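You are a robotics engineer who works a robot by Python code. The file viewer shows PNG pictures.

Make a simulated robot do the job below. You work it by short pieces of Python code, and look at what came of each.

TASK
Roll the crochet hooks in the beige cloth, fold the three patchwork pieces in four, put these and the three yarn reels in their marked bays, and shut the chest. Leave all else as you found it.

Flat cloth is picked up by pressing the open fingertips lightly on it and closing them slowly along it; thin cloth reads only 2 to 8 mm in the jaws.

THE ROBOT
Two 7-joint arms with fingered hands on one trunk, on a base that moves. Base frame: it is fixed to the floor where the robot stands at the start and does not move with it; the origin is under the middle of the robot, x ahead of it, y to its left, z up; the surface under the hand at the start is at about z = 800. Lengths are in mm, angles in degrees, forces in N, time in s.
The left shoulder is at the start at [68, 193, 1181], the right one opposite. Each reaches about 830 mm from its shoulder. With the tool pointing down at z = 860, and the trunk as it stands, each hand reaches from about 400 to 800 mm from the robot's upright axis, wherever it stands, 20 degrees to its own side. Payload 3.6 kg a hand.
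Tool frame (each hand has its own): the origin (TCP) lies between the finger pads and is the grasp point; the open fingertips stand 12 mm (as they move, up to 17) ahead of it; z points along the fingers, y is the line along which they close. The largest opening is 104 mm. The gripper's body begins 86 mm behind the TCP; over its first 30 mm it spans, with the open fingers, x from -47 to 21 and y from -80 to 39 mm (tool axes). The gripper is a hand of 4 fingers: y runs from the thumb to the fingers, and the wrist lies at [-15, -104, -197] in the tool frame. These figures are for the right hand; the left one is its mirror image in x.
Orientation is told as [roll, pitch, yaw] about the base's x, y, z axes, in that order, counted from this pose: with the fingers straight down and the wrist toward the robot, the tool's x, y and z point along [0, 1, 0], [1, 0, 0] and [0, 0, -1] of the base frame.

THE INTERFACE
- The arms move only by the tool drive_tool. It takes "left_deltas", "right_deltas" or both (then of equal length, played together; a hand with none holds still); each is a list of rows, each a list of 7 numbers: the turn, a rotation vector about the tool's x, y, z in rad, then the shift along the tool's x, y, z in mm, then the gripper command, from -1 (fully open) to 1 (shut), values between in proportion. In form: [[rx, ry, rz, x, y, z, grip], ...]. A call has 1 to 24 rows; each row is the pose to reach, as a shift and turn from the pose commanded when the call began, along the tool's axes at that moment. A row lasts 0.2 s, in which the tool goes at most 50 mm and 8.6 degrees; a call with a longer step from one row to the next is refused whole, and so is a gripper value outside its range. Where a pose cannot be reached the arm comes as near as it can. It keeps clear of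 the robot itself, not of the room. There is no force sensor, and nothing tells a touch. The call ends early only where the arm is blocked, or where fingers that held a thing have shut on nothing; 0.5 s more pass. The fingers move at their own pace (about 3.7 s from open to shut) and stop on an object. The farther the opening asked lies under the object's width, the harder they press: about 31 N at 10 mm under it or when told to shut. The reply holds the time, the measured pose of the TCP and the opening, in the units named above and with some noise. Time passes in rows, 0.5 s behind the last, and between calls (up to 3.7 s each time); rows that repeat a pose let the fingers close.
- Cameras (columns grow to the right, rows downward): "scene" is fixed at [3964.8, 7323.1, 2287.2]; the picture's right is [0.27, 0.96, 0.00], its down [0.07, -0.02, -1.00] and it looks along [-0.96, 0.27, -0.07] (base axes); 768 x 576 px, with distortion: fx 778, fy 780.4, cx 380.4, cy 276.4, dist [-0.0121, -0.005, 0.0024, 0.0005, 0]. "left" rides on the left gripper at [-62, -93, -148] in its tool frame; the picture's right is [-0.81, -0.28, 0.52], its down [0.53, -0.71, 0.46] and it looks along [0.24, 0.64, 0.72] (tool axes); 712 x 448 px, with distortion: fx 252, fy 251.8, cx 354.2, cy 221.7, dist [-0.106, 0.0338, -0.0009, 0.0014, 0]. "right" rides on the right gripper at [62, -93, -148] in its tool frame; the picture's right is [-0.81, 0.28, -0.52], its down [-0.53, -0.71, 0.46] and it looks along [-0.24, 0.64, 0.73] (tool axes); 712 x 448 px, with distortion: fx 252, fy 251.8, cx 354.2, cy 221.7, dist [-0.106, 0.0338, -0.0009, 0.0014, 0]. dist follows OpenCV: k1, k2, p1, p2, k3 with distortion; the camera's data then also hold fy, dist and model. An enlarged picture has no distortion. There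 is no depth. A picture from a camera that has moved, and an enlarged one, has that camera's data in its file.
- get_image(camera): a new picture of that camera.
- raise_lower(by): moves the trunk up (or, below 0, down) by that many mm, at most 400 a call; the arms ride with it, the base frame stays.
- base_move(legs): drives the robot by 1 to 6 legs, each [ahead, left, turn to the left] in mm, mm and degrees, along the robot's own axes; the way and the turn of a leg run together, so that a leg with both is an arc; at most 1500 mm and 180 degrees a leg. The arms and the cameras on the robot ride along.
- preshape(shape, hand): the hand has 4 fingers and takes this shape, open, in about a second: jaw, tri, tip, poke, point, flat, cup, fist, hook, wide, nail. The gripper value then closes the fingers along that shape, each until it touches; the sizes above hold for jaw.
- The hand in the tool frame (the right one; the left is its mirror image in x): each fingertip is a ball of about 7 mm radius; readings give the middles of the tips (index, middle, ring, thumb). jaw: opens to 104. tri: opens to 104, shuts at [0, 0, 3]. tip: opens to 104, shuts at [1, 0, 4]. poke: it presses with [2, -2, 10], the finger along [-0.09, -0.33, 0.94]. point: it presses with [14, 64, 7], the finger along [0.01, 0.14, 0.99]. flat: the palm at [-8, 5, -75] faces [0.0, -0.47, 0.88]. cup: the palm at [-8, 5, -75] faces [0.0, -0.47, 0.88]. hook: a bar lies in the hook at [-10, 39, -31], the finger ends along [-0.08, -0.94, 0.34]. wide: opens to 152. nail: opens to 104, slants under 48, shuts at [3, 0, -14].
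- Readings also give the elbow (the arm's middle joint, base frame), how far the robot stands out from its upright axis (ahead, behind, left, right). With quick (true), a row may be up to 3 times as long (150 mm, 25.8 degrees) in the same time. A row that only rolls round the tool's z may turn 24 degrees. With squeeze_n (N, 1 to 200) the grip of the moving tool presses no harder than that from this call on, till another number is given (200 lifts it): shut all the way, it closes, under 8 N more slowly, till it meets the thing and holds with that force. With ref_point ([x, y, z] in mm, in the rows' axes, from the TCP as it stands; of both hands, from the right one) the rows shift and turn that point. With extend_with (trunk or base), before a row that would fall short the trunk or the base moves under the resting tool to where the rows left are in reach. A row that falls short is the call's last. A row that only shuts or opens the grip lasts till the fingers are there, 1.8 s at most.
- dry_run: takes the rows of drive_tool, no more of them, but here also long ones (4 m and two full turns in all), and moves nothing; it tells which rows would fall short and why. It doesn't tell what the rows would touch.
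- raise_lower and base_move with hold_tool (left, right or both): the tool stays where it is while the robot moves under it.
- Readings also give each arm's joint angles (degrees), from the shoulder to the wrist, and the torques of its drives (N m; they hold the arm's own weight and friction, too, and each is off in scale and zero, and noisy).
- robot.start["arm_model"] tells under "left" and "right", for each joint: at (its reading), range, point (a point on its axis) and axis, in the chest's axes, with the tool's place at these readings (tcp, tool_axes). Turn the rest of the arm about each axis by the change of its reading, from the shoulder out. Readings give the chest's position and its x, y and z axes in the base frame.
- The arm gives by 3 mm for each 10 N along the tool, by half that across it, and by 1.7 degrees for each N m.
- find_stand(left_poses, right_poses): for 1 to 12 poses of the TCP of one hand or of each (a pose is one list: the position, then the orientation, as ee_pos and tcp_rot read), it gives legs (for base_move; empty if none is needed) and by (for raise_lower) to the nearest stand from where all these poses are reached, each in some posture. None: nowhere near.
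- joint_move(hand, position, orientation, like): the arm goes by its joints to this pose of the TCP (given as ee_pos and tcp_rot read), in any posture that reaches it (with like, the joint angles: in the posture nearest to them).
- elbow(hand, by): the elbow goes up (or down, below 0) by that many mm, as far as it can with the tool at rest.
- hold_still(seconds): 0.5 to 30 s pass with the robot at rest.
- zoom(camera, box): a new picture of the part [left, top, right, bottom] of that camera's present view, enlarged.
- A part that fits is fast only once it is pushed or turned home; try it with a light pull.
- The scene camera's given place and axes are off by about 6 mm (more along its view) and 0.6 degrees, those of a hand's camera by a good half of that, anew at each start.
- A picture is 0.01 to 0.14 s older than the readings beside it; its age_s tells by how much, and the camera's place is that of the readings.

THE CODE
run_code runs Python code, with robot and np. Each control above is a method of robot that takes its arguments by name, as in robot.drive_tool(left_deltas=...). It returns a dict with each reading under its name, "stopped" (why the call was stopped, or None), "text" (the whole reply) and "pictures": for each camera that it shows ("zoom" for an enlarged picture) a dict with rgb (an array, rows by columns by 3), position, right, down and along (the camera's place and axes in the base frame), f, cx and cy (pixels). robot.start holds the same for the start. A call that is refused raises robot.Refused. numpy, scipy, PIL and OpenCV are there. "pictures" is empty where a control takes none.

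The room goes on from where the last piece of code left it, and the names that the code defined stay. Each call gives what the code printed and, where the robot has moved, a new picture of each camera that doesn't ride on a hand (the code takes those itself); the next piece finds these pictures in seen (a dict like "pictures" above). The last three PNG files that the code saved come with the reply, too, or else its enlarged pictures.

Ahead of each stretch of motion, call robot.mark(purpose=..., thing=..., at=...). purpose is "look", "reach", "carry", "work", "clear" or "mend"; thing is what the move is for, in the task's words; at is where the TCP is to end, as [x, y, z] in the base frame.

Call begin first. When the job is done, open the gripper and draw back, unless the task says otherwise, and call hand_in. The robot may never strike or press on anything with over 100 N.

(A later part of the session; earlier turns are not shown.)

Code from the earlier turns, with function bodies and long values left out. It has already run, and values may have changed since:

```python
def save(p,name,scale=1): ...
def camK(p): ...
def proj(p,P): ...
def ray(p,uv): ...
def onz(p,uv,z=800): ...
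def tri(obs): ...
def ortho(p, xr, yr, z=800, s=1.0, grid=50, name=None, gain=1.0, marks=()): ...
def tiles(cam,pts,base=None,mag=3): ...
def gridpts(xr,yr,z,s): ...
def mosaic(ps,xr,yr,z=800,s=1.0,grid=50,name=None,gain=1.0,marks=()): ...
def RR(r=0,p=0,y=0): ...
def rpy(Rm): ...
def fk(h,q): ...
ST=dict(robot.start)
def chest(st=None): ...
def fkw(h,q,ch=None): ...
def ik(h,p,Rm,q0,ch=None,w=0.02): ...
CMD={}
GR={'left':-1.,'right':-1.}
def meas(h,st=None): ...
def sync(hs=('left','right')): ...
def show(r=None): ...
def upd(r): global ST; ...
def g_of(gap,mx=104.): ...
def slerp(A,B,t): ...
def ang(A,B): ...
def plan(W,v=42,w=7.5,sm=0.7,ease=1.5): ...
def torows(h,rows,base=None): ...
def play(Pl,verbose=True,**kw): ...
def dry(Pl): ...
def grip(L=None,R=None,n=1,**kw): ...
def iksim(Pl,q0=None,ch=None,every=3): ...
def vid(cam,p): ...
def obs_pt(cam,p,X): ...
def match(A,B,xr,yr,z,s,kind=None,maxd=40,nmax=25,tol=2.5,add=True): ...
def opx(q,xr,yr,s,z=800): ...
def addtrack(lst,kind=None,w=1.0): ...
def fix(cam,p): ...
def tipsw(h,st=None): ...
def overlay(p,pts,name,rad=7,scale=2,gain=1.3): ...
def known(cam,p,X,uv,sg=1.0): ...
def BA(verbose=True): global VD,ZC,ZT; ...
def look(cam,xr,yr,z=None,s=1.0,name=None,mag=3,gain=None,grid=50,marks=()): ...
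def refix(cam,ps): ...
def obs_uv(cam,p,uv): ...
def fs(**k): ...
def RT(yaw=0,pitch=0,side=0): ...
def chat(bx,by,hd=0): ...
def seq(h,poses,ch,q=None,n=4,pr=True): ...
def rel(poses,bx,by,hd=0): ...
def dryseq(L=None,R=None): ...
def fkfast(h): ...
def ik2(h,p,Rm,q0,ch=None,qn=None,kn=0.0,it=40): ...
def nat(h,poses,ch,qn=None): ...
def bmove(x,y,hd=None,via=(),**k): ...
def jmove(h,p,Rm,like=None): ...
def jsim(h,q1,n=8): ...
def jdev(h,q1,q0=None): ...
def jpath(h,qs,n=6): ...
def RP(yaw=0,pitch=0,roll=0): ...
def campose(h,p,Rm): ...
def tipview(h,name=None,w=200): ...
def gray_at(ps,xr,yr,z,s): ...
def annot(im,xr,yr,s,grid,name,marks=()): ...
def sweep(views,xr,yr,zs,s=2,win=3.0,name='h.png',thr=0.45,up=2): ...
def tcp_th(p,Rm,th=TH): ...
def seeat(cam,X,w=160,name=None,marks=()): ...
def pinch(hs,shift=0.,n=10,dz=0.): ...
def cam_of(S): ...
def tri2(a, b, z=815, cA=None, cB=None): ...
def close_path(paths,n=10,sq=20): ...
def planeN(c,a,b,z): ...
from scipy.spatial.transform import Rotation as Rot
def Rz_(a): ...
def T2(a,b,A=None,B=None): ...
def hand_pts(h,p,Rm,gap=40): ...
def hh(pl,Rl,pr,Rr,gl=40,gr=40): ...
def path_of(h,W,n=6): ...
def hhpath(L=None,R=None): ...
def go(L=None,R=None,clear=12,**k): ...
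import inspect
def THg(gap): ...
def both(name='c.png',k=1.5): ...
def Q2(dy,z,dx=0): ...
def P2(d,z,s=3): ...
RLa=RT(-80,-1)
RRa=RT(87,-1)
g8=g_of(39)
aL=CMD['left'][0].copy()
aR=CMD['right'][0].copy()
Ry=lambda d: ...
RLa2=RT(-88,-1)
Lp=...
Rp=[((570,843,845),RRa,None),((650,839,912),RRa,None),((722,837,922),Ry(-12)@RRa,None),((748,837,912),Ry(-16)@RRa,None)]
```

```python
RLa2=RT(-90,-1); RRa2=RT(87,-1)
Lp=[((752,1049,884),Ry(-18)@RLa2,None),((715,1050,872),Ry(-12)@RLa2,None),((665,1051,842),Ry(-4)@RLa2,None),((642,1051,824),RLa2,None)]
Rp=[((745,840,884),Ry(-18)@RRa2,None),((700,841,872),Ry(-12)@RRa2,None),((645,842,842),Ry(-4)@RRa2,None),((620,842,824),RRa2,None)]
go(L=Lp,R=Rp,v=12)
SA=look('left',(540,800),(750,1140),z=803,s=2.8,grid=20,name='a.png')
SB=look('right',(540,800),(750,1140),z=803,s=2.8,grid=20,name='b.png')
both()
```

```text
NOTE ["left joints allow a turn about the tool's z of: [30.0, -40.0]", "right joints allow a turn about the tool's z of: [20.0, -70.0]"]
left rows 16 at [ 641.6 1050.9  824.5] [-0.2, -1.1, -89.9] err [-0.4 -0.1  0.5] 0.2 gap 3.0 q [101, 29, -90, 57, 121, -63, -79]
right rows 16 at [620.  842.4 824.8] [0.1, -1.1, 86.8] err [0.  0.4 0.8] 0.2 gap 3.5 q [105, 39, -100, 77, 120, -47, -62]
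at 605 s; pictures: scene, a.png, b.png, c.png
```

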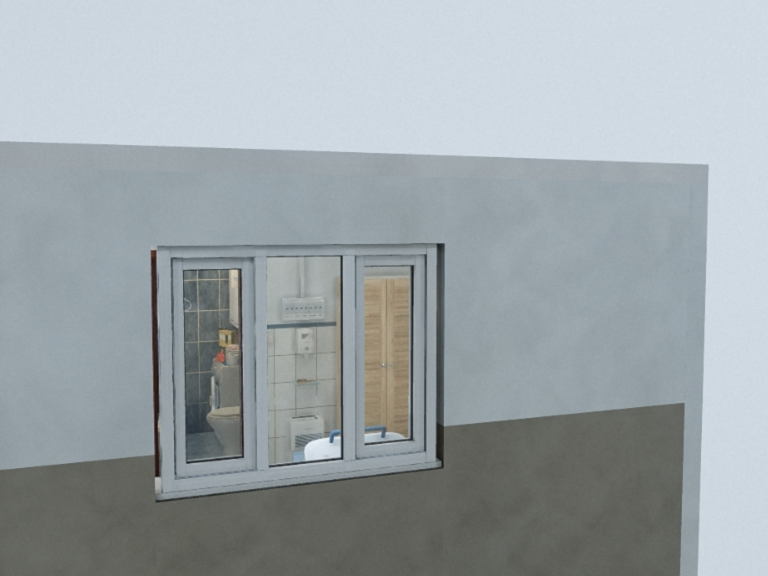

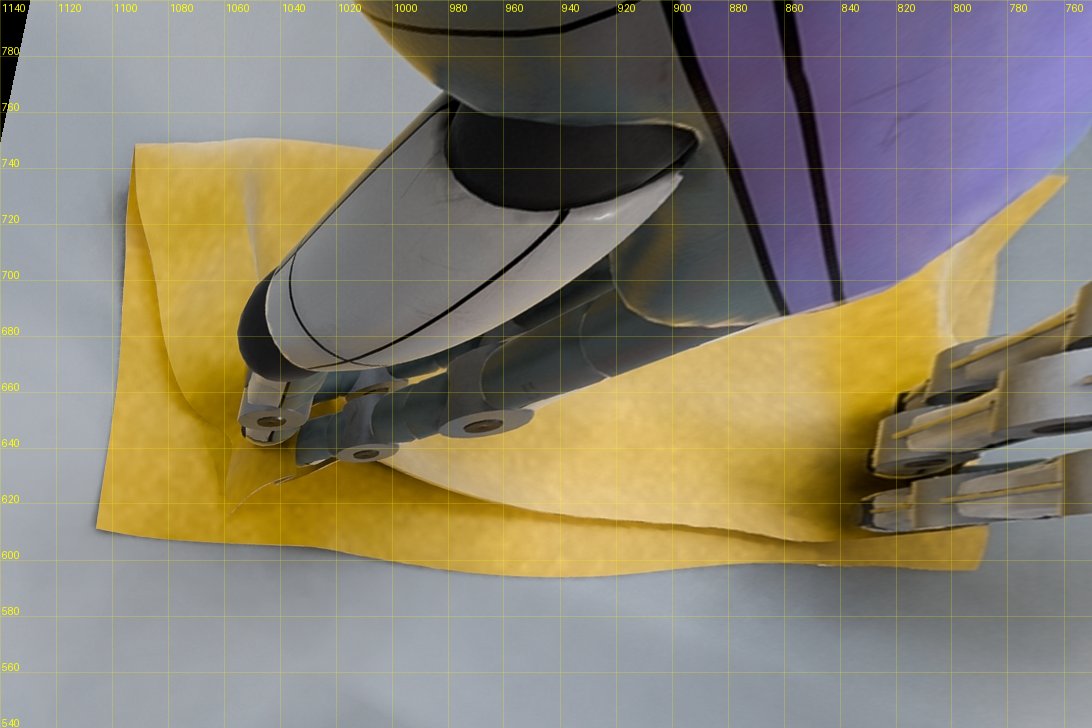

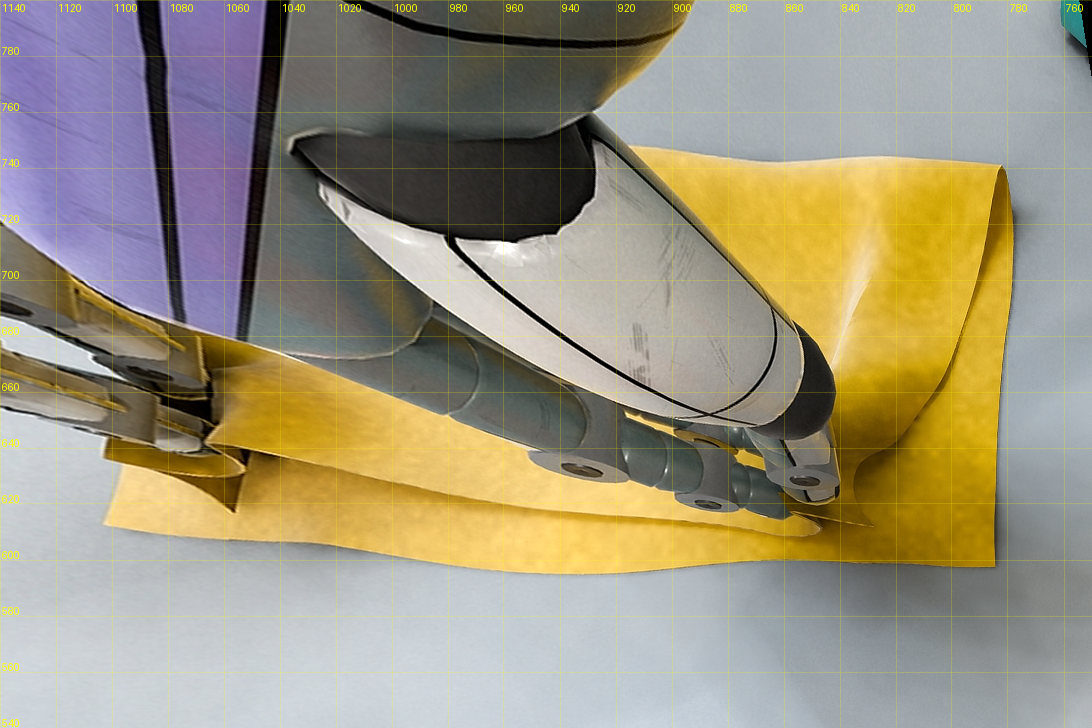

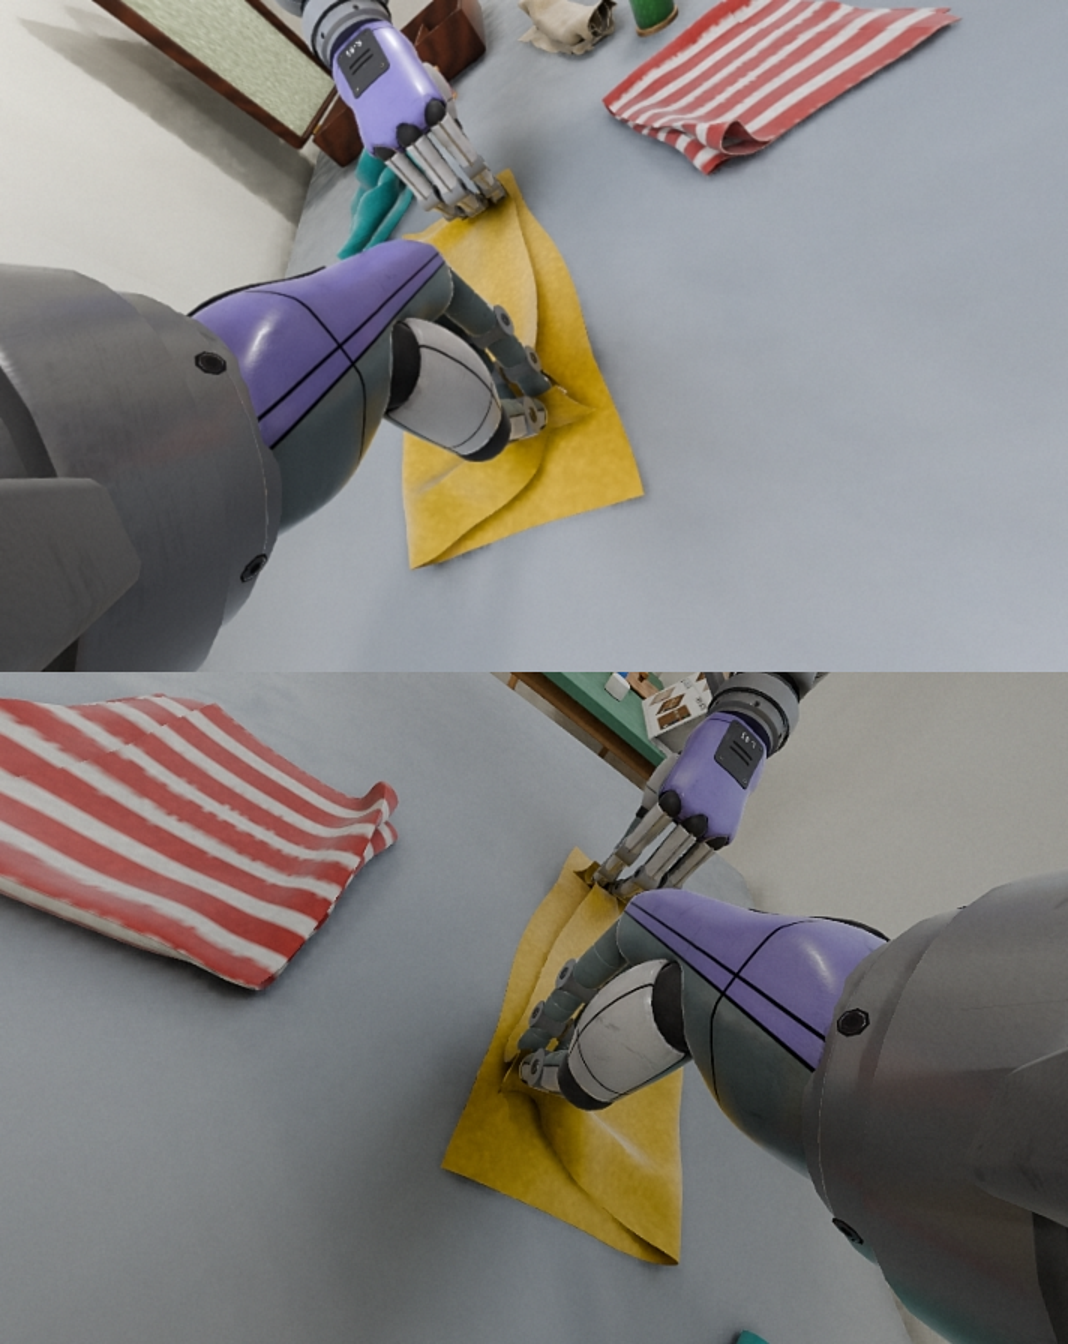

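```python
bL=np.array([626,1051,810.6]); bR=np.array([609,842,810.6])
go(L=[((629,1051,817),RLa2,None),(bL,RLa2,None)],R=[((611,842,817),RRa2,None),(bR,RRa2,None)],v=5,ease=0.5)
def spread(dL,dR,gap,n=8):
    Pl={}; g=g_of(gap)
    for h,d in (('left',dL),('right',dR)):
        if d is None: continue
        p0,R0=CMD[h]; g0=GR[h]
        Pl[h]=[(p0+np.array(d,float)*k/n,R0,g0+(g-g0)*min(1,0.1+k/n)) for k in range(1,n+1)]
    play(Pl)
spread([0,15,0],[-0.5,-15,0],40)
SA=look('left',(540,800),(750,1140),z=803,s=2.8,grid=20,name='a.png')
SB=look('right',(540,800),(750,1140),z=803,s=2.8,grid=20,name='b.png')
```

```text
NOTE ["left joints allow a turn about the tool's z of: [40.0, -30.0]", "right joints allow a turn about the tool's z of: [20.0, -110.0]"]
left rows 5 at [ 625.6 1050.6  813. ] [0.0, -1.1, -89.9] err [-0.4 -0.4  2.4] 0.1 gap 3.2 q [99, 32, -90, 62, 120, -60, -77]
right rows 5 at [609.2 842.1 812.8] [0.0, -1.2, 86.7] err [0.2 0.1 2.2] 0.4 gap 3.5 q [105, 40, -102, 79, 120, -44, -62]
NOTE ["left joints allow a turn about the tool's z of: [40.0, -40.0]", "right joints allow a turn about the tool's z of: [20.0, -120.0]"]
left rows 8 at [ 625.2 1066.2  812.4] [-0.1, -1.0, -89.9] err [-0.8  0.2  1.8] 0.1 gap 40.8 q [99, 33, -90, 61, 120, -62, -79]
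right rows 8 at [608.6 827.1 813. ] [0.0, -1.0, 86.8] err [0.1 0.1 2.4] 0.2 gap 35.4 q [104, 41, -101, 80, 120, -45, -64]
at 609 s; pictures: scene, a.png, b.png
```

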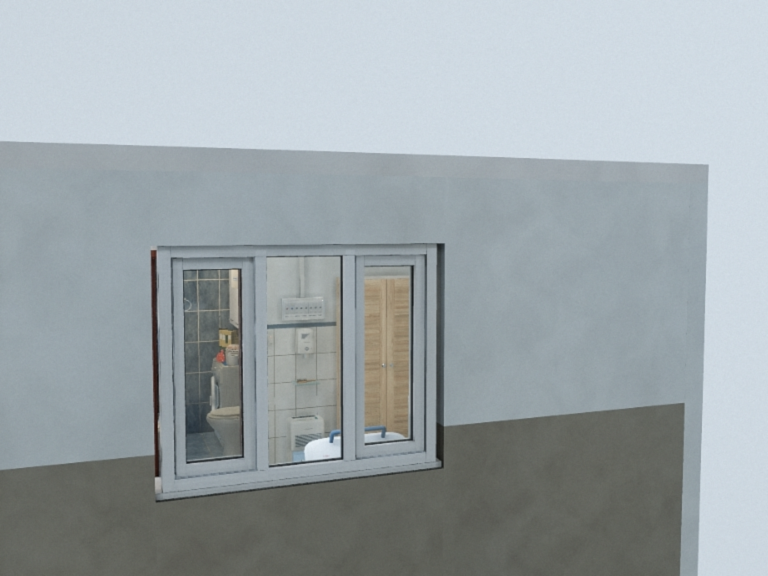

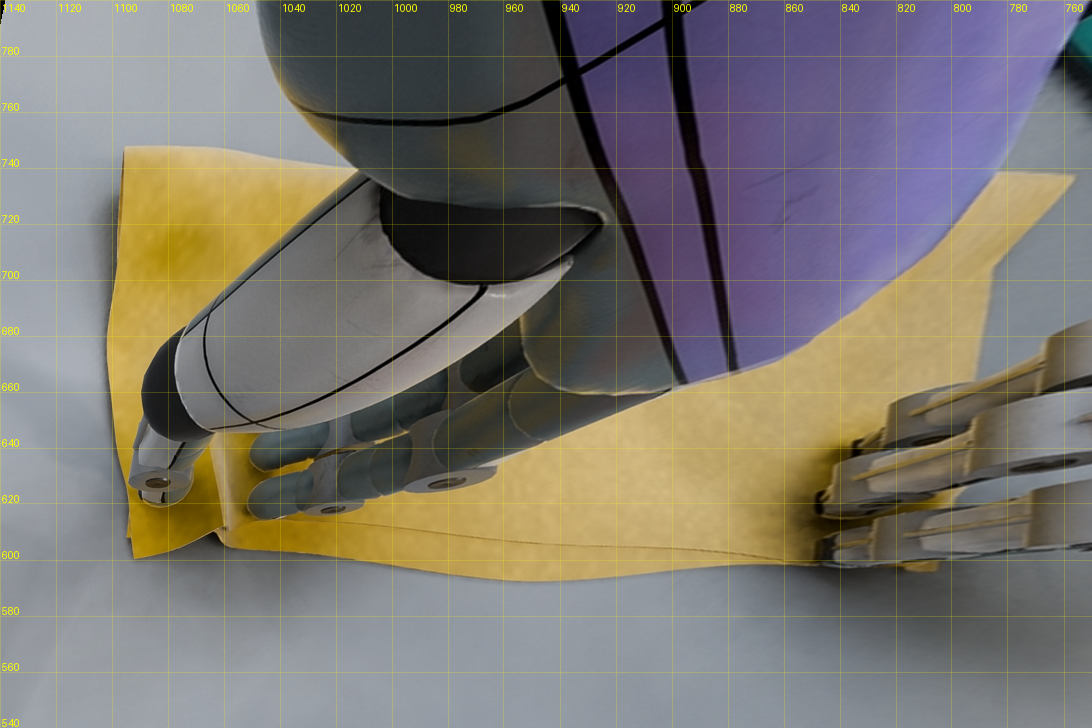

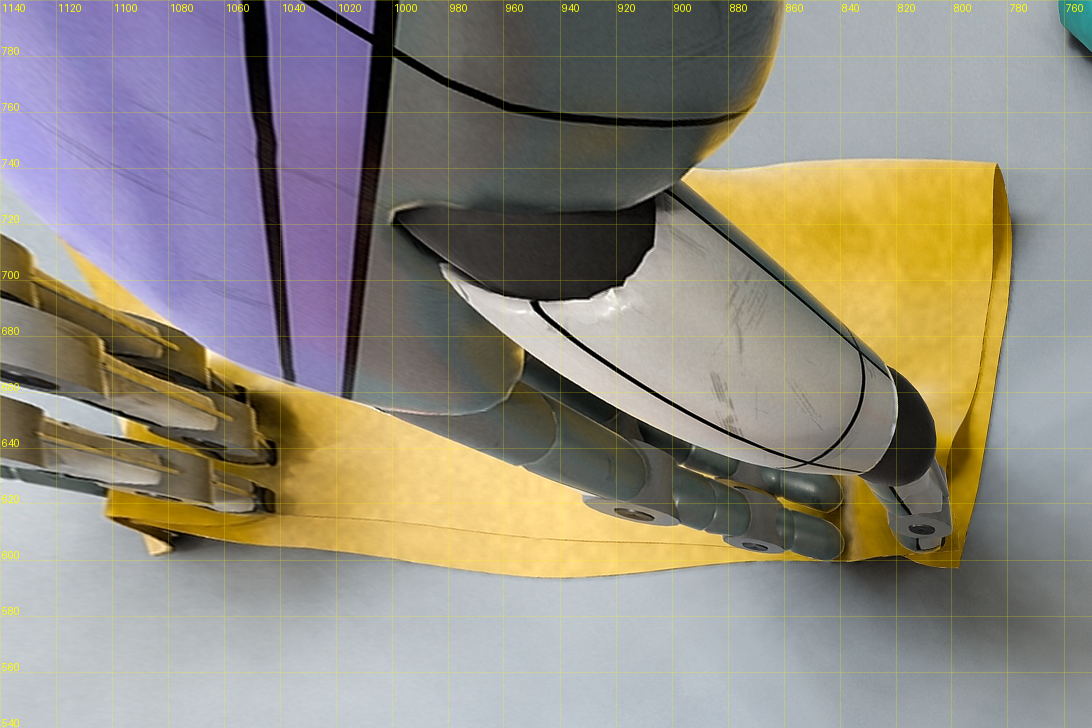

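```python
spread([0,5,0],[0,-5,0],54,n=4)
robot.mark(purpose='reach',thing='yellow patchwork piece',at=[722,940,810])
g8=g_of(46)
go(L=[((626,1071,845),RLa2,None),((650,1060,880),RLa2,g8)],R=[((609,822,845),RRa2,None),((612,835,880),RRa2,g8)],v=20)
SA=look('left',(550,790),(750,1140),z=804,s=2.8,grid=20,name='a.png')
SB=look('right',(550,790),(750,1140),z=804,s=2.8,grid=20,name='b.png')
both()
```

```text
NOTE ["left joints allow a turn about the tool's z of: [40.0, -40.0]", "right joints allow a turn about the tool's z of: [20.0, -120.0]"]
left rows 4 at [ 625.3 1069.7  812.4] [-0.1, -1.0, -89.9] err [-0.7 -1.3  1.8] 0.1 gap 55.4 q [99, 33, -89, 61, 120, -62, -79]
right rows 4 at [608.  822.3 812.4] [0.0, -1.1, 86.8] err [-0.5  0.3  1.8] 0.2 gap 58.3 q [104, 42, -101, 80, 120, -46, -65]
NOTE ["left joints allow a turn about the tool's z of: [30.0, -40.0]", "right joints allow a turn about the tool's z of: [20.0, -120.0]"]
left rows 6 at [ 648.9 1059.6  880.3] [-0.2, -1.1, -89.9] err [-1.1 -0.4  0.3] 0.2 gap 45.4 q [106, 31, -89, 59, 122, -68, -76]
right rows 6 at [611.5 835.  880.7] [0.0, -1.1, 86.8] err [-0.5  0.   0.7] 0.2 gap 46.7 q [112, 43, -101, 85, 120, -50, -57]
at 612 s; pictures: scene, a.png, b.png, c.png
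```

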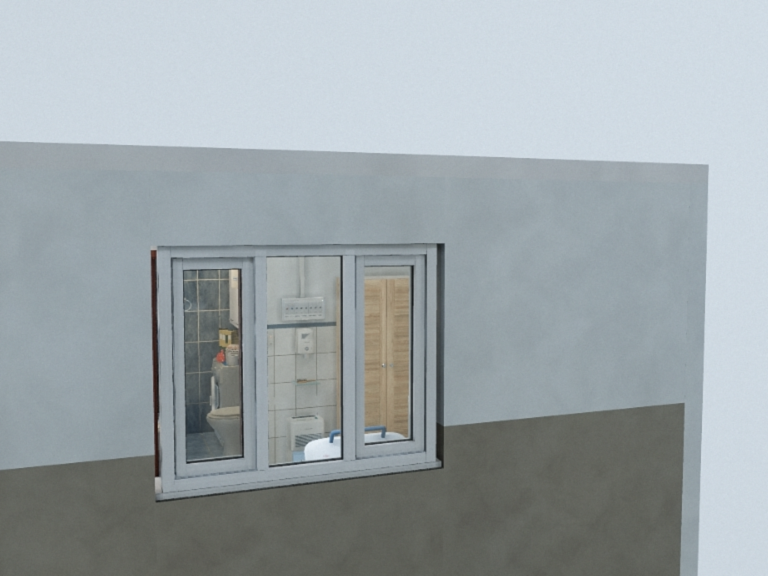

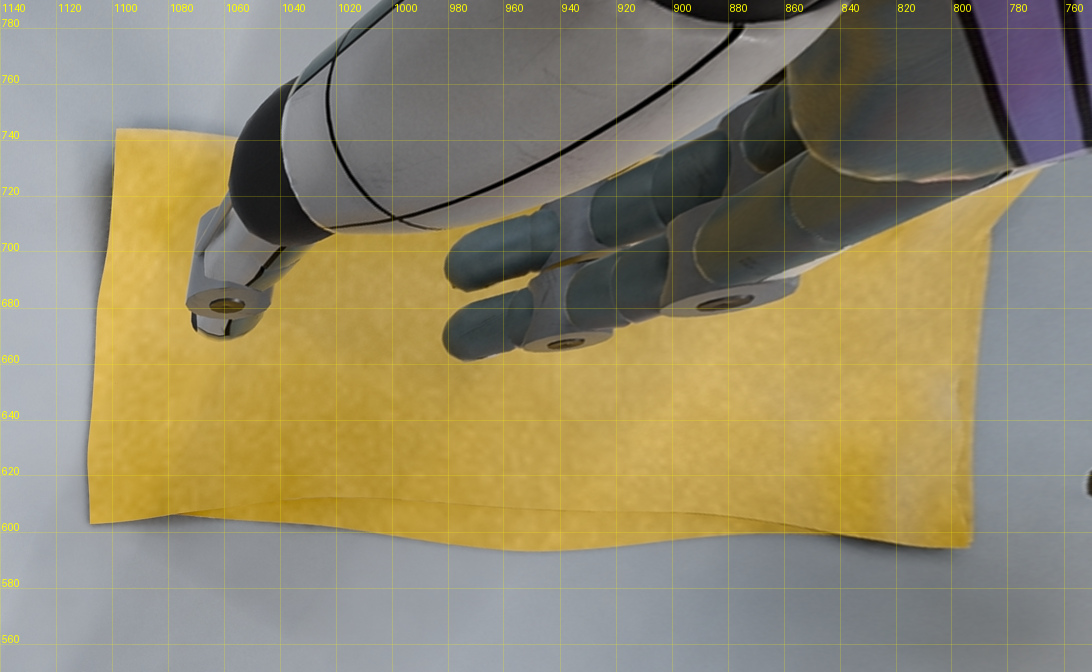

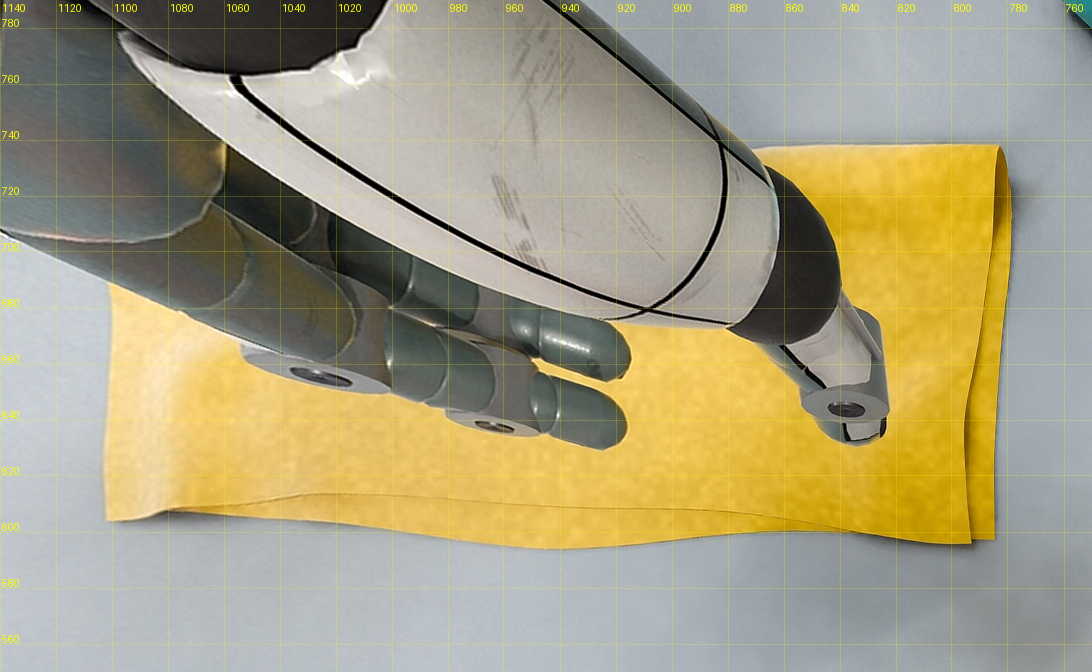

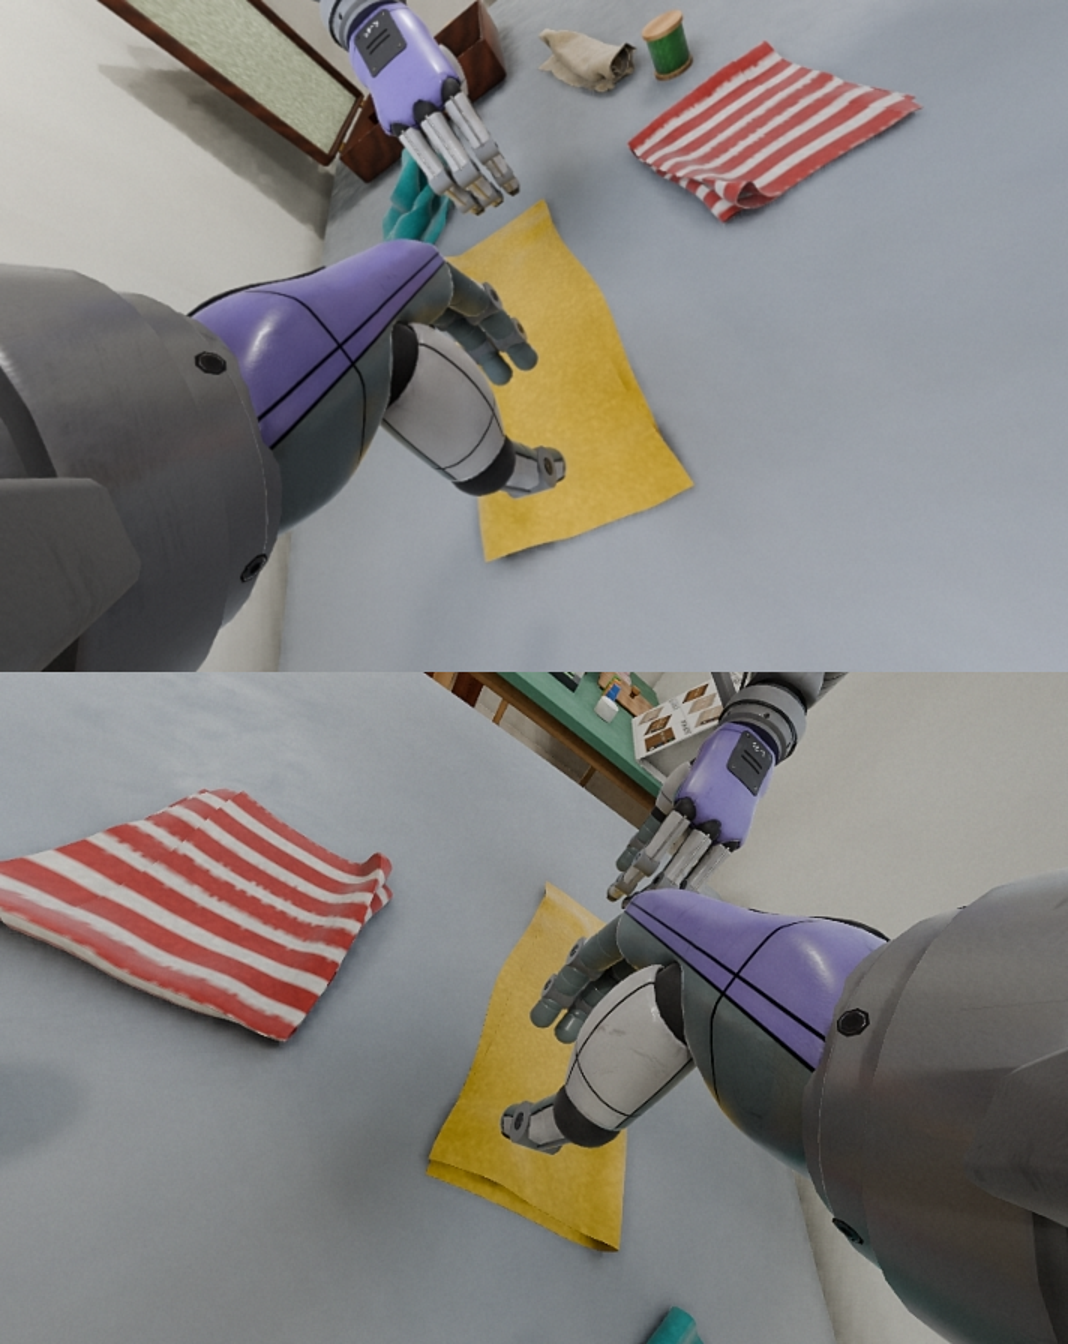

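```python
RLf=RT(-93,-2.5); RRn=RT(87,-2.5); g8=g_of(39)
qL=np.array([716,938,809.4]); qR=np.array([623,949,809.4])
Lp=[((700,985,865),RLf,g8),(qL+[0,0,30],RLf,g8),(qL+[0,0,12],RLf,g8)]
Rp=[((620,905,865),RRn,g8),(qR+[0,0,30],RRn,g8),(qR+[0,0,12],RRn,g8)]
dryseq(L=[(qL,RLf),(qL+[0,7,0],RLf),(qL+[-10,7,120],RLf),(qL+[-60,0,170],RLf),(qL+[-60,160,8],RLf)],R=[(qR,RRn),(qR+[0,-7,0],RRn),(qR+[-10,-7,120],RRn),(qR+[-60,-14,170],RRn),(qR+[-60,146,8],RRn)])
go(L=Lp,R=Rp,v=24)
print(tipsw('left').round(1),tipsw('right').round(1))
tipview('left',name='a.png',w=260); tipview('right',name='b.png',w=260)
```

```text
left hand would fall short: row 1, 2, 3 (row 1: the arm is stretched; short by 55.0 mm and 1.0 degrees; another posture of the arm reaches the last pose; with extend_with the robot looks for a place from which the rows are in reach)
hand clearance 14
NOTE ['left hand out of reach, approached as far as the arm can: row 5 (row 5: the arm is stretched; short by 3.0 mm and 0.0 degrees)', "left joints allow a turn about the tool's z of: [0.0, 0.0]", "right joints allow a turn about the tool's z of: [20.0, -70.0]"]
left rows 9 at [695.4 984.5 863.5] [-0.1, -2.5, -92.7] err [-20.6  46.5  42.1] 0.3 gap 38.9 q [105, 0, -86, 10, 124, -79, -94]
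right rows 9 at [620.  906.8 862.8] [0.0, -2.2, 86.9] err [ -3.  -42.2  41.4] 0.3 gap 38.3 q [110, 32, -101, 79, 118, -45, -53]
[[ 687.9  959.   860.6]
 [ 704.4  958.5  860.9]
 [ 721.5  955.9  864.5]
 [ 696.5 1011.3  859.1]] [[615.6 934.4 859.7]
 [632.2 932.4 859.2]
 [649.  932.1 863.7]
 [618.4 879.2 859. ]]
at 614 s; pictures: scene, a.png, b.png
```

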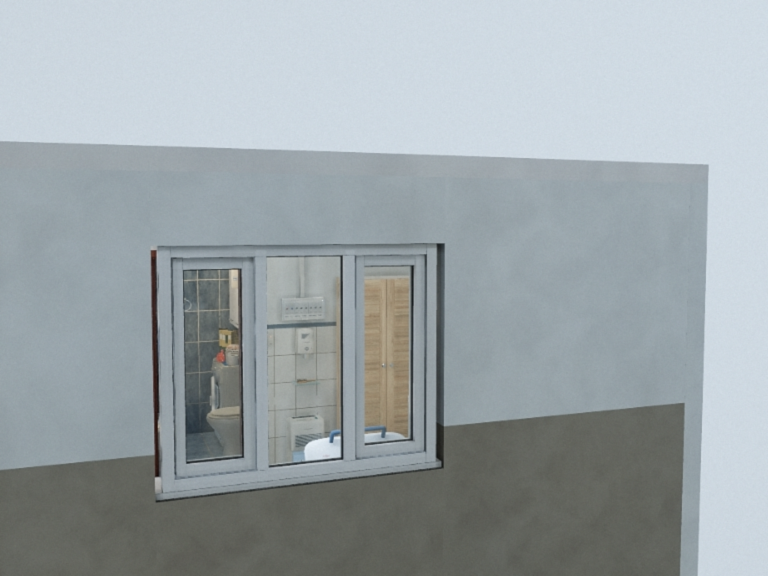

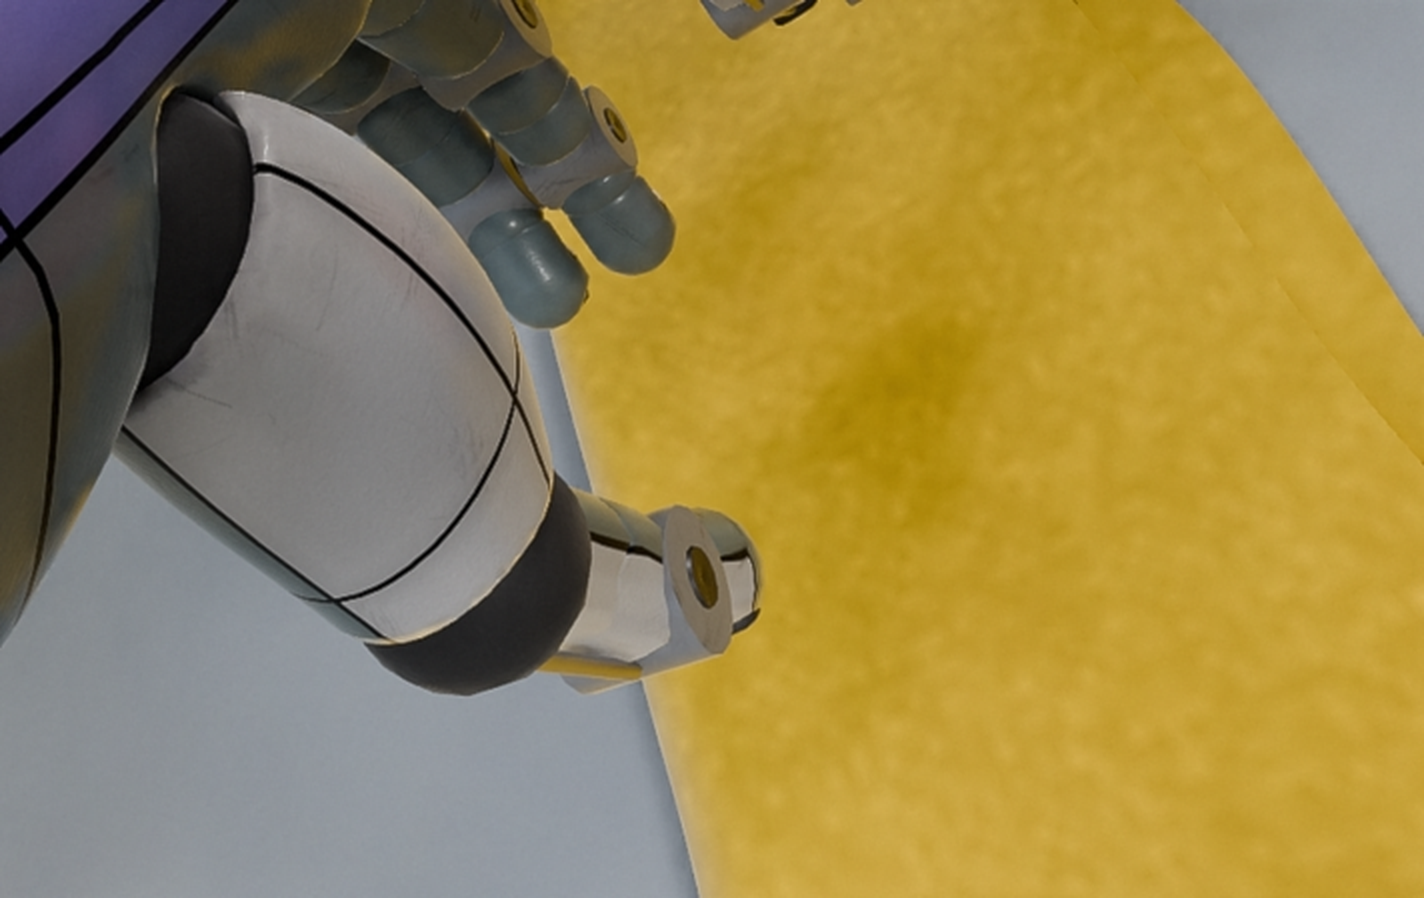

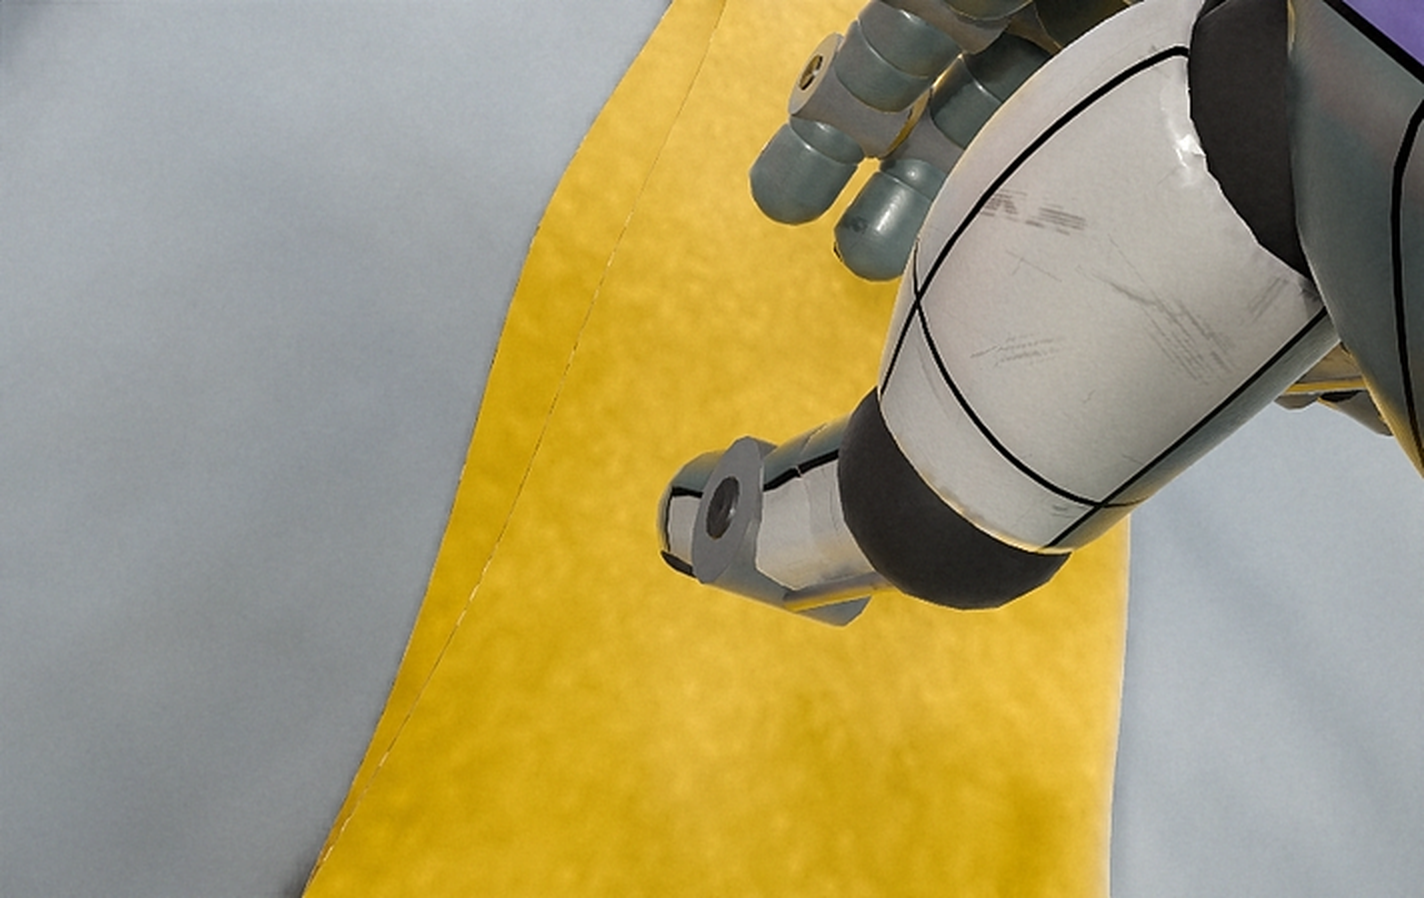

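```python
sync()
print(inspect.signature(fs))
def pose(p,Rm): return [*map(float,p),*map(float,rpy(Rm))]
LP=[pose(qL,RLf),pose(qL+[15,0,0],RLf),pose(qL+[-10,7,120],RLf),pose(qL+[-60,0,170],RLf),pose(qL+[-60,160,8],RLf)]
RP_=[pose(qR,RRn),pose(qR+[-10,-7,120],RRn),pose(qR+[-60,-14,170],RRn),pose(qR+[-60,146,8],RRn)]
r=robot.find_stand(left_poses=LP,right_poses=RP_); print(r['text'])
print(ST['text'][:1500])
```

```text
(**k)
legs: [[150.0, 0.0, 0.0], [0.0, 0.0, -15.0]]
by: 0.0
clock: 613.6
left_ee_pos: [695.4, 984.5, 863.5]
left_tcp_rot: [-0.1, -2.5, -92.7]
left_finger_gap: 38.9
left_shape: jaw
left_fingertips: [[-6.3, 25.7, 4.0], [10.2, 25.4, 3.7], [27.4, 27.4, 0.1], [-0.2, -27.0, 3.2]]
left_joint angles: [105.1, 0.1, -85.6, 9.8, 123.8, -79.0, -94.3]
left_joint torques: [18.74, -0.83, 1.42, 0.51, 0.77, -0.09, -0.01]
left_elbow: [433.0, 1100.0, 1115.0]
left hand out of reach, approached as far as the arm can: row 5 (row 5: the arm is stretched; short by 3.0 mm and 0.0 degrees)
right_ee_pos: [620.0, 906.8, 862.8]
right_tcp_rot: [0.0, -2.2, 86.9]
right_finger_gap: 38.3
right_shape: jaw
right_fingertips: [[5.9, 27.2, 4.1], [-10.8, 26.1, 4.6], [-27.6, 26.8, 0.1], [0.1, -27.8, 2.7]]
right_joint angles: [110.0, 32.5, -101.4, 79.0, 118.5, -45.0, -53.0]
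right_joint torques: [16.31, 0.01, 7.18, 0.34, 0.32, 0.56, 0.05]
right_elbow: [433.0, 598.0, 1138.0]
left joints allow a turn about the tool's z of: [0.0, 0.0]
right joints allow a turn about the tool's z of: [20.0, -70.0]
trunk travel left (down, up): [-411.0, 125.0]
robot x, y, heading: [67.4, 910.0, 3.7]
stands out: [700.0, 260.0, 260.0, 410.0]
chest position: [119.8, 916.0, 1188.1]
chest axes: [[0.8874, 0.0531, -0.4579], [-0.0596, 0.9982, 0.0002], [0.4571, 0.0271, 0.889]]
at 614 s; pictures: scene
```

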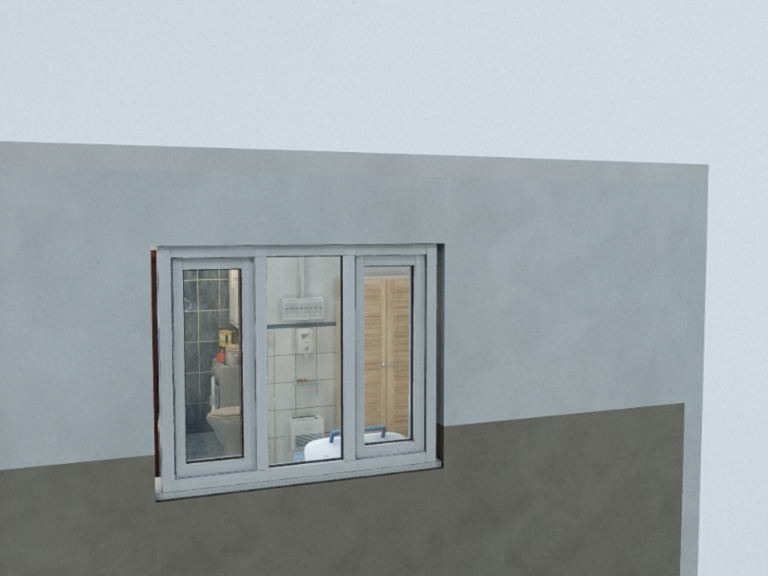

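```python
robot.mark(purpose='work',thing='yellow patchwork piece',at=[565,1040,810])
RL_=RT(-90,-1.5); RR_=RT(87,-1.5)
cL=np.array([636,1040,810.6]); cR=np.array([628,850,810.6])
go(L=[(cL+[6,0,25],RL_,None),(cL,RL_,None)],R=[(cR+[0,0,25],RR_,None),(cR,RR_,None)],v=20)
go(L=[(cL+[-71,0,0],RL_,None)],R=[(cR+[-71,0,0],RR_,None)],v=12)
robot.mark(purpose='reach',thing='yellow patchwork piece',at=[645,938,810])
go(L=[(cL+[-69,0,25],RL_,None),((620,1030,868),RLf,None)],R=[(cR+[-71,0,25],RR_,None),((553,862,868),RRn,None)],v=20)
SA=look('left',(480,720),(750,1140),z=804,s=2.8,grid=20,name='a.png')
SB=look('right',(480,720),(750,1140),z=804,s=2.8,grid=20,name='b.png')
```

```text
HANDS TOO NEAR [5, 4, 17, 35, 54, 71, 71, 71, 70, 70, 70, 70]
Traceback (most recent call last):
  File "code209", line 5, in <module>
    go(L=[(cL+[6,0,25],RL_,None),(cL,RL_,None)],R=[(cR+[0,0,25],RR_,None),(cR,RR_,None)],v=20)
    ~~^^^^^^^^^^^^^^^^^^^^^^^^^^^^^^^^^^^^^^^^^^^^^^^^^^^^^^^^^^^^^^^^^^^^^^^^^^^^^^^^^^^^^^^^
  File "code134", line 30, in go
    if not k.get('test'): raise RuntimeError('hands too near')
                          ^^^^^^^^^^^^^^^^^^^^^^^^^^^^^^^^^^^^
RuntimeError: hands too near
at 614 s; pictures: none, as the robot has not moved
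```

```python
go(L=[((682,1012,858),RL_,None),(cL+[4,0,20],RL_,None),(cL,RL_,None)],R=[((618,880,858),RR_,None),(cR+[0,0,20],RR_,None),(cR,RR_,None)],v=20)
go(L=[(cL+[-71,0,0],RL_,None)],R=[(cR+[-71,0,0],RR_,None)],v=12)
robot.mark(purpose='reach',thing='yellow patchwork piece',at=[645,938,810])
go(L=[(cL+[-69,0,25],RL_,None),((620,1030,868),RLf,None)],R=[(cR+[-71,0,25],RR_,None),((553,862,868),RRn,None)],v=20)
SA=look('left',(480,720),(750,1140),z=804,s=2.8,grid=20,name='a.png')
SB=look('right',(480,720),(750,1140),z=804,s=2.8,grid=20,name='b.png')
```

```text
HANDS TOO NEAR [13, 12, 11, 14, 18, 23, 27, 34, 43, 53, 62, 71, 71, 70, 70, 70, 70, 70]
Traceback (most recent call last):
  File "code210", line 2, in <module>
    go(L=[((682,1012,858),RL_,None),(cL+[4,0,20],RL_,None),(cL,RL_,None)],R=[((618,880,858),RR_,None),(cR+[0,0,20],RR_,None),(cR,RR_,None)],v=20)
    ~~^^^^^^^^^^^^^^^^^^^^^^^^^^^^^^^^^^^^^^^^^^^^^^^^^^^^^^^^^^^^^^^^^^^^^^^^^^^^^^^^^^^^^^^^^^^^^^^^^^^^^^^^^^^^^^^^^^^^^^^^^^^^^^^^^^^^^^^^^^^
  File "code134", line 30, in go
    if not k.get('test'): raise RuntimeError('hands too near')
                          ^^^^^^^^^^^^^^^^^^^^^^^^^^^^^^^^^^^^
RuntimeError: hands too near
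at 614 s; pictures: none, as the robot has not moved
```

```python
go(L=[((682,1012,858),RL_,None),(cL+[4,0,20],RL_,None),(cL,RL_,None)],R=[((618,880,858),RR_,None),(cR+[0,0,20],RR_,None),(cR,RR_,None)],v=20,clear=8)
go(L=[(cL+[-71,0,0],RL_,None)],R=[(cR+[-71,0,0],RR_,None)],v=12)
robot.mark(purpose='reach',thing='yellow patchwork piece',at=[645,938,810])
go(L=[(cL+[-69,0,25],RL_,None),((620,1030,868),RLf,None)],R=[(cR+[-71,0,25],RR_,None),((553,862,868),RRn,None)],v=20)
SA=look('left',(480,720),(750,1140),z=804,s=2.8,grid=20,name='a.png')
SB=look('right',(480,720),(750,1140),z=804,s=2.8,grid=20,name='b.png')
```

```text
hand clearance 11
NOTE ["left joints allow a turn about the tool's z of: [30.0, -40.0]", "right joints allow a turn about the tool's z of: [20.0, -60.0]"]
left rows 7 at [ 636.8 1040.6  813. ] [0.3, -1.5, -90.2] err [0.8 0.6 2.4] 0.4 gap 38.6 q [98, 28, -87, 57, 118, -62, -78]
right rows 7 at [627.9 850.7 813.9] [0.0, -1.6, 86.8] err [-0.1  0.7  3.3] 0.2 gap 38.9 q [104, 36, -100, 73, 122, -46, -65]
NOTE ["left joints allow a turn about the tool's z of: [120.0, -30.0]", "right joints allow a turn about the tool's z of: [10.0, -140.0]"]
left rows 8 at [ 566.2 1040.6  813. ] [0.4, -1.4, -90.2] err [1.2 0.6 2.4] 0.5 gap 39.7 q [98, 41, -92, 83, 113, -53, -66]
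right rows 8 at [559.  850.7 813.8] [-0.3, -1.5, 86.9] err [2.  0.7 3.2] 0.3 gap 39.4 q [107, 45, -106, 94, 112, -37, -52]
NOTE ["left joints allow a turn about the tool's z of: [50.0, -40.0]", "right joints allow a turn about the tool's z of: [10.0, -150.0]"]
left rows 6 at [ 620.7 1029.9  868.2] [-0.1, -2.5, -92.8] err [ 0.7 -0.1  0.2] 0.2 gap 38.3 q [104, 33, -88, 68, 119, -64, -72]
right rows 6 at [552.6 862.  867.8] [0.1, -2.7, 86.9] err [-0.4  0.  -0.2] 0.2 gap 39.2 q [113, 47, -106, 100, 112, -39, -46]
at 619 s; pictures: scene, a.png, b.png
```

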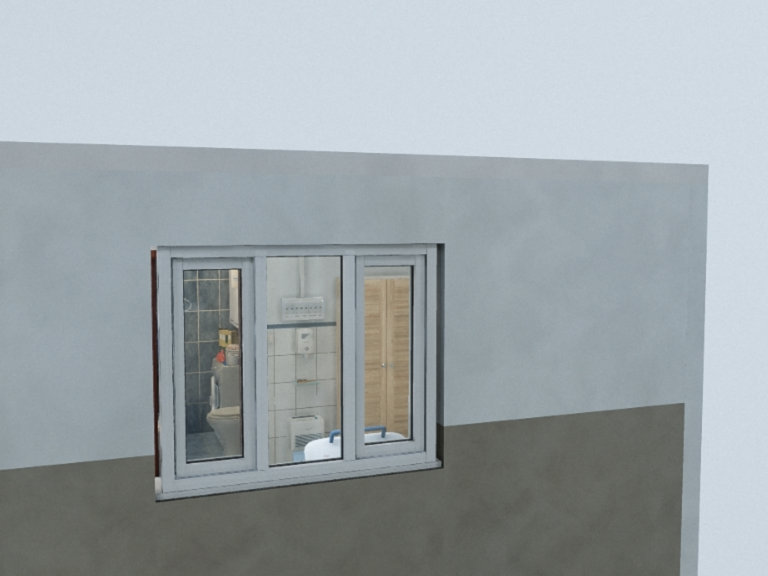

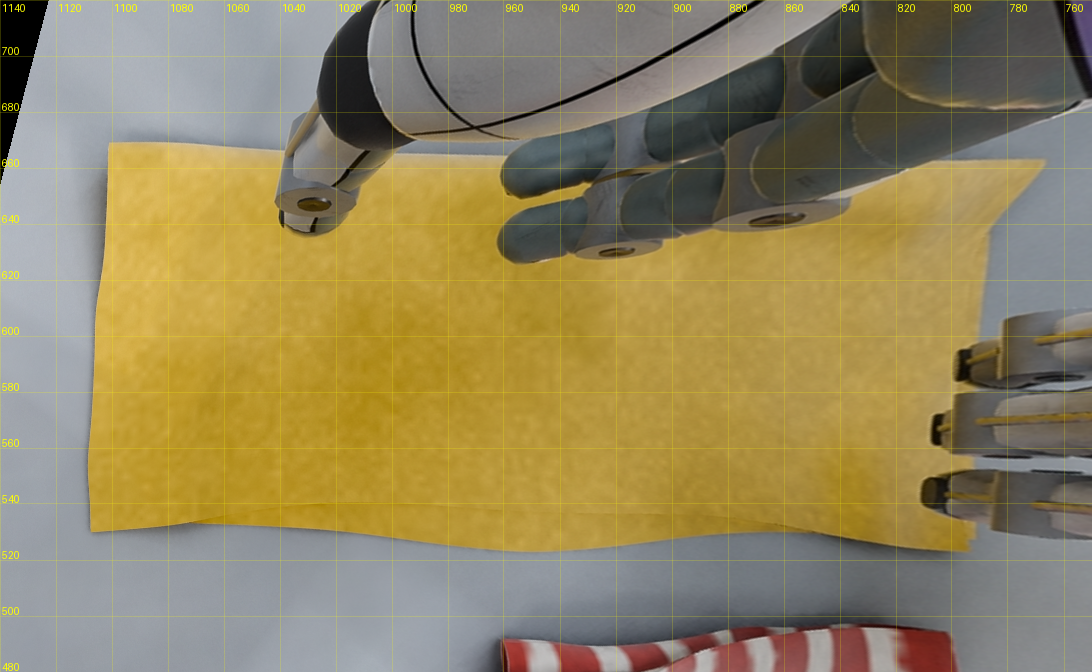

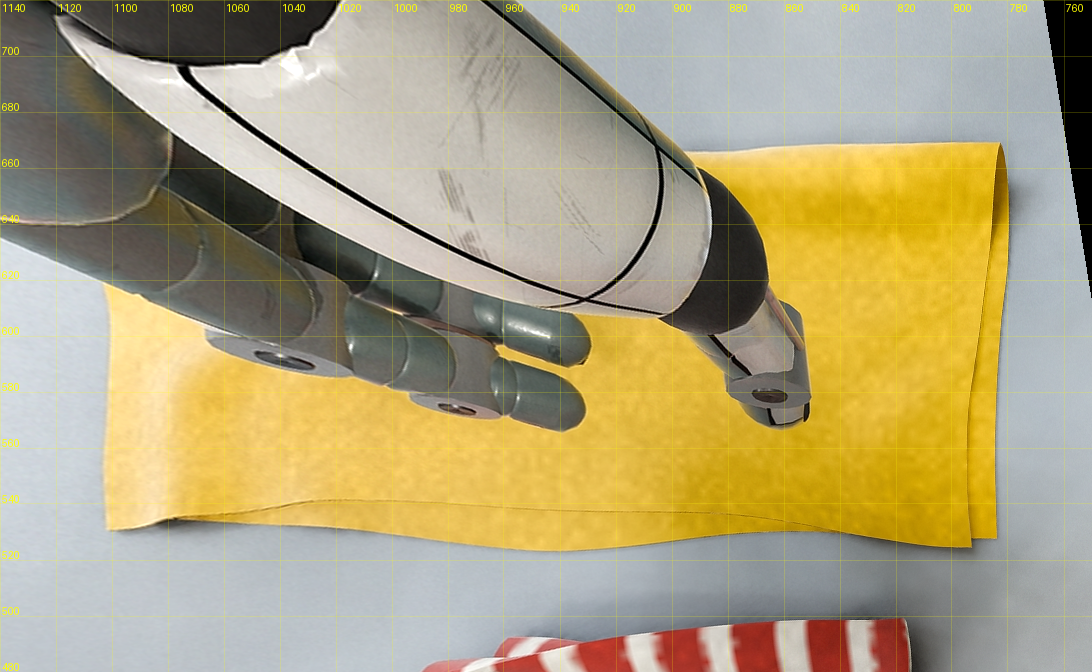

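```python
RLf=RT(-92,-2.5); RRn=RT(88,-2.5); g8=g_of(40)
qL=np.array([646,939.5,809.4]); qR=np.array([553,948.5,809.4])
Lp=[((644,985,860),RLf,g8),(qL+[0,0,26],RLf,g8),(qL,RLf,g8)]
Rp=[((551,905,860),RRn,g8),(qR+[0,0,26],RRn,g8),(qR,RRn,g8)]
go(L=Lp,R=Rp,v=16)
robot.mark(purpose='work',thing='yellow patchwork piece',at=[646,1100,817])
close_path({'left':(qL+[0.2,6,0],None),'right':(qR+[-0.2,-6,0],None)},n=12,sq=15)
tipview('left',name='a.png',w=240); tipview('right',name='b.png',w=240)
SA=look('right',(480,720),(750,1140),z=804,s=2.8,grid=20,name='c.png')
```

```text
hand clearance 20
NOTE ["left joints allow a turn about the tool's z of: [20.0, -30.0]", "right joints allow a turn about the tool's z of: [0.0, -80.0]"]
left rows 10 at [646.2 939.4 813.3] [0.4, -2.4, -92.2] err [ 0.2 -0.1  3.9] 0.5 gap 39.7 q [99, 15, -88, 50, 117, -60, -75]
right rows 10 at [553.  949.1 814.2] [-0.4, -2.3, 87.9] err [0.  0.6 4.8] 0.5 gap 40.2 q [108, 31, -109, 91, 106, -32, -38]
left [646.9, 943.3, 813.4] gap 10.8 [[-6.4, 11.5, 3.2], [10.7, 12.5, 3.0], [28.1, 6.9, -0.5], [-0.7, -3.0, -0.2]]
right [552.7, 944.4, 812.1] gap 6.5 [[5.1, 9.1, 2.9], [-12.7, 9.1, 3.0], [-27.5, 5.6, -0.2], [2.0, -5.7, 1.6]]
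at 626 s; pictures: scene, a.png, b.png, c.png
```

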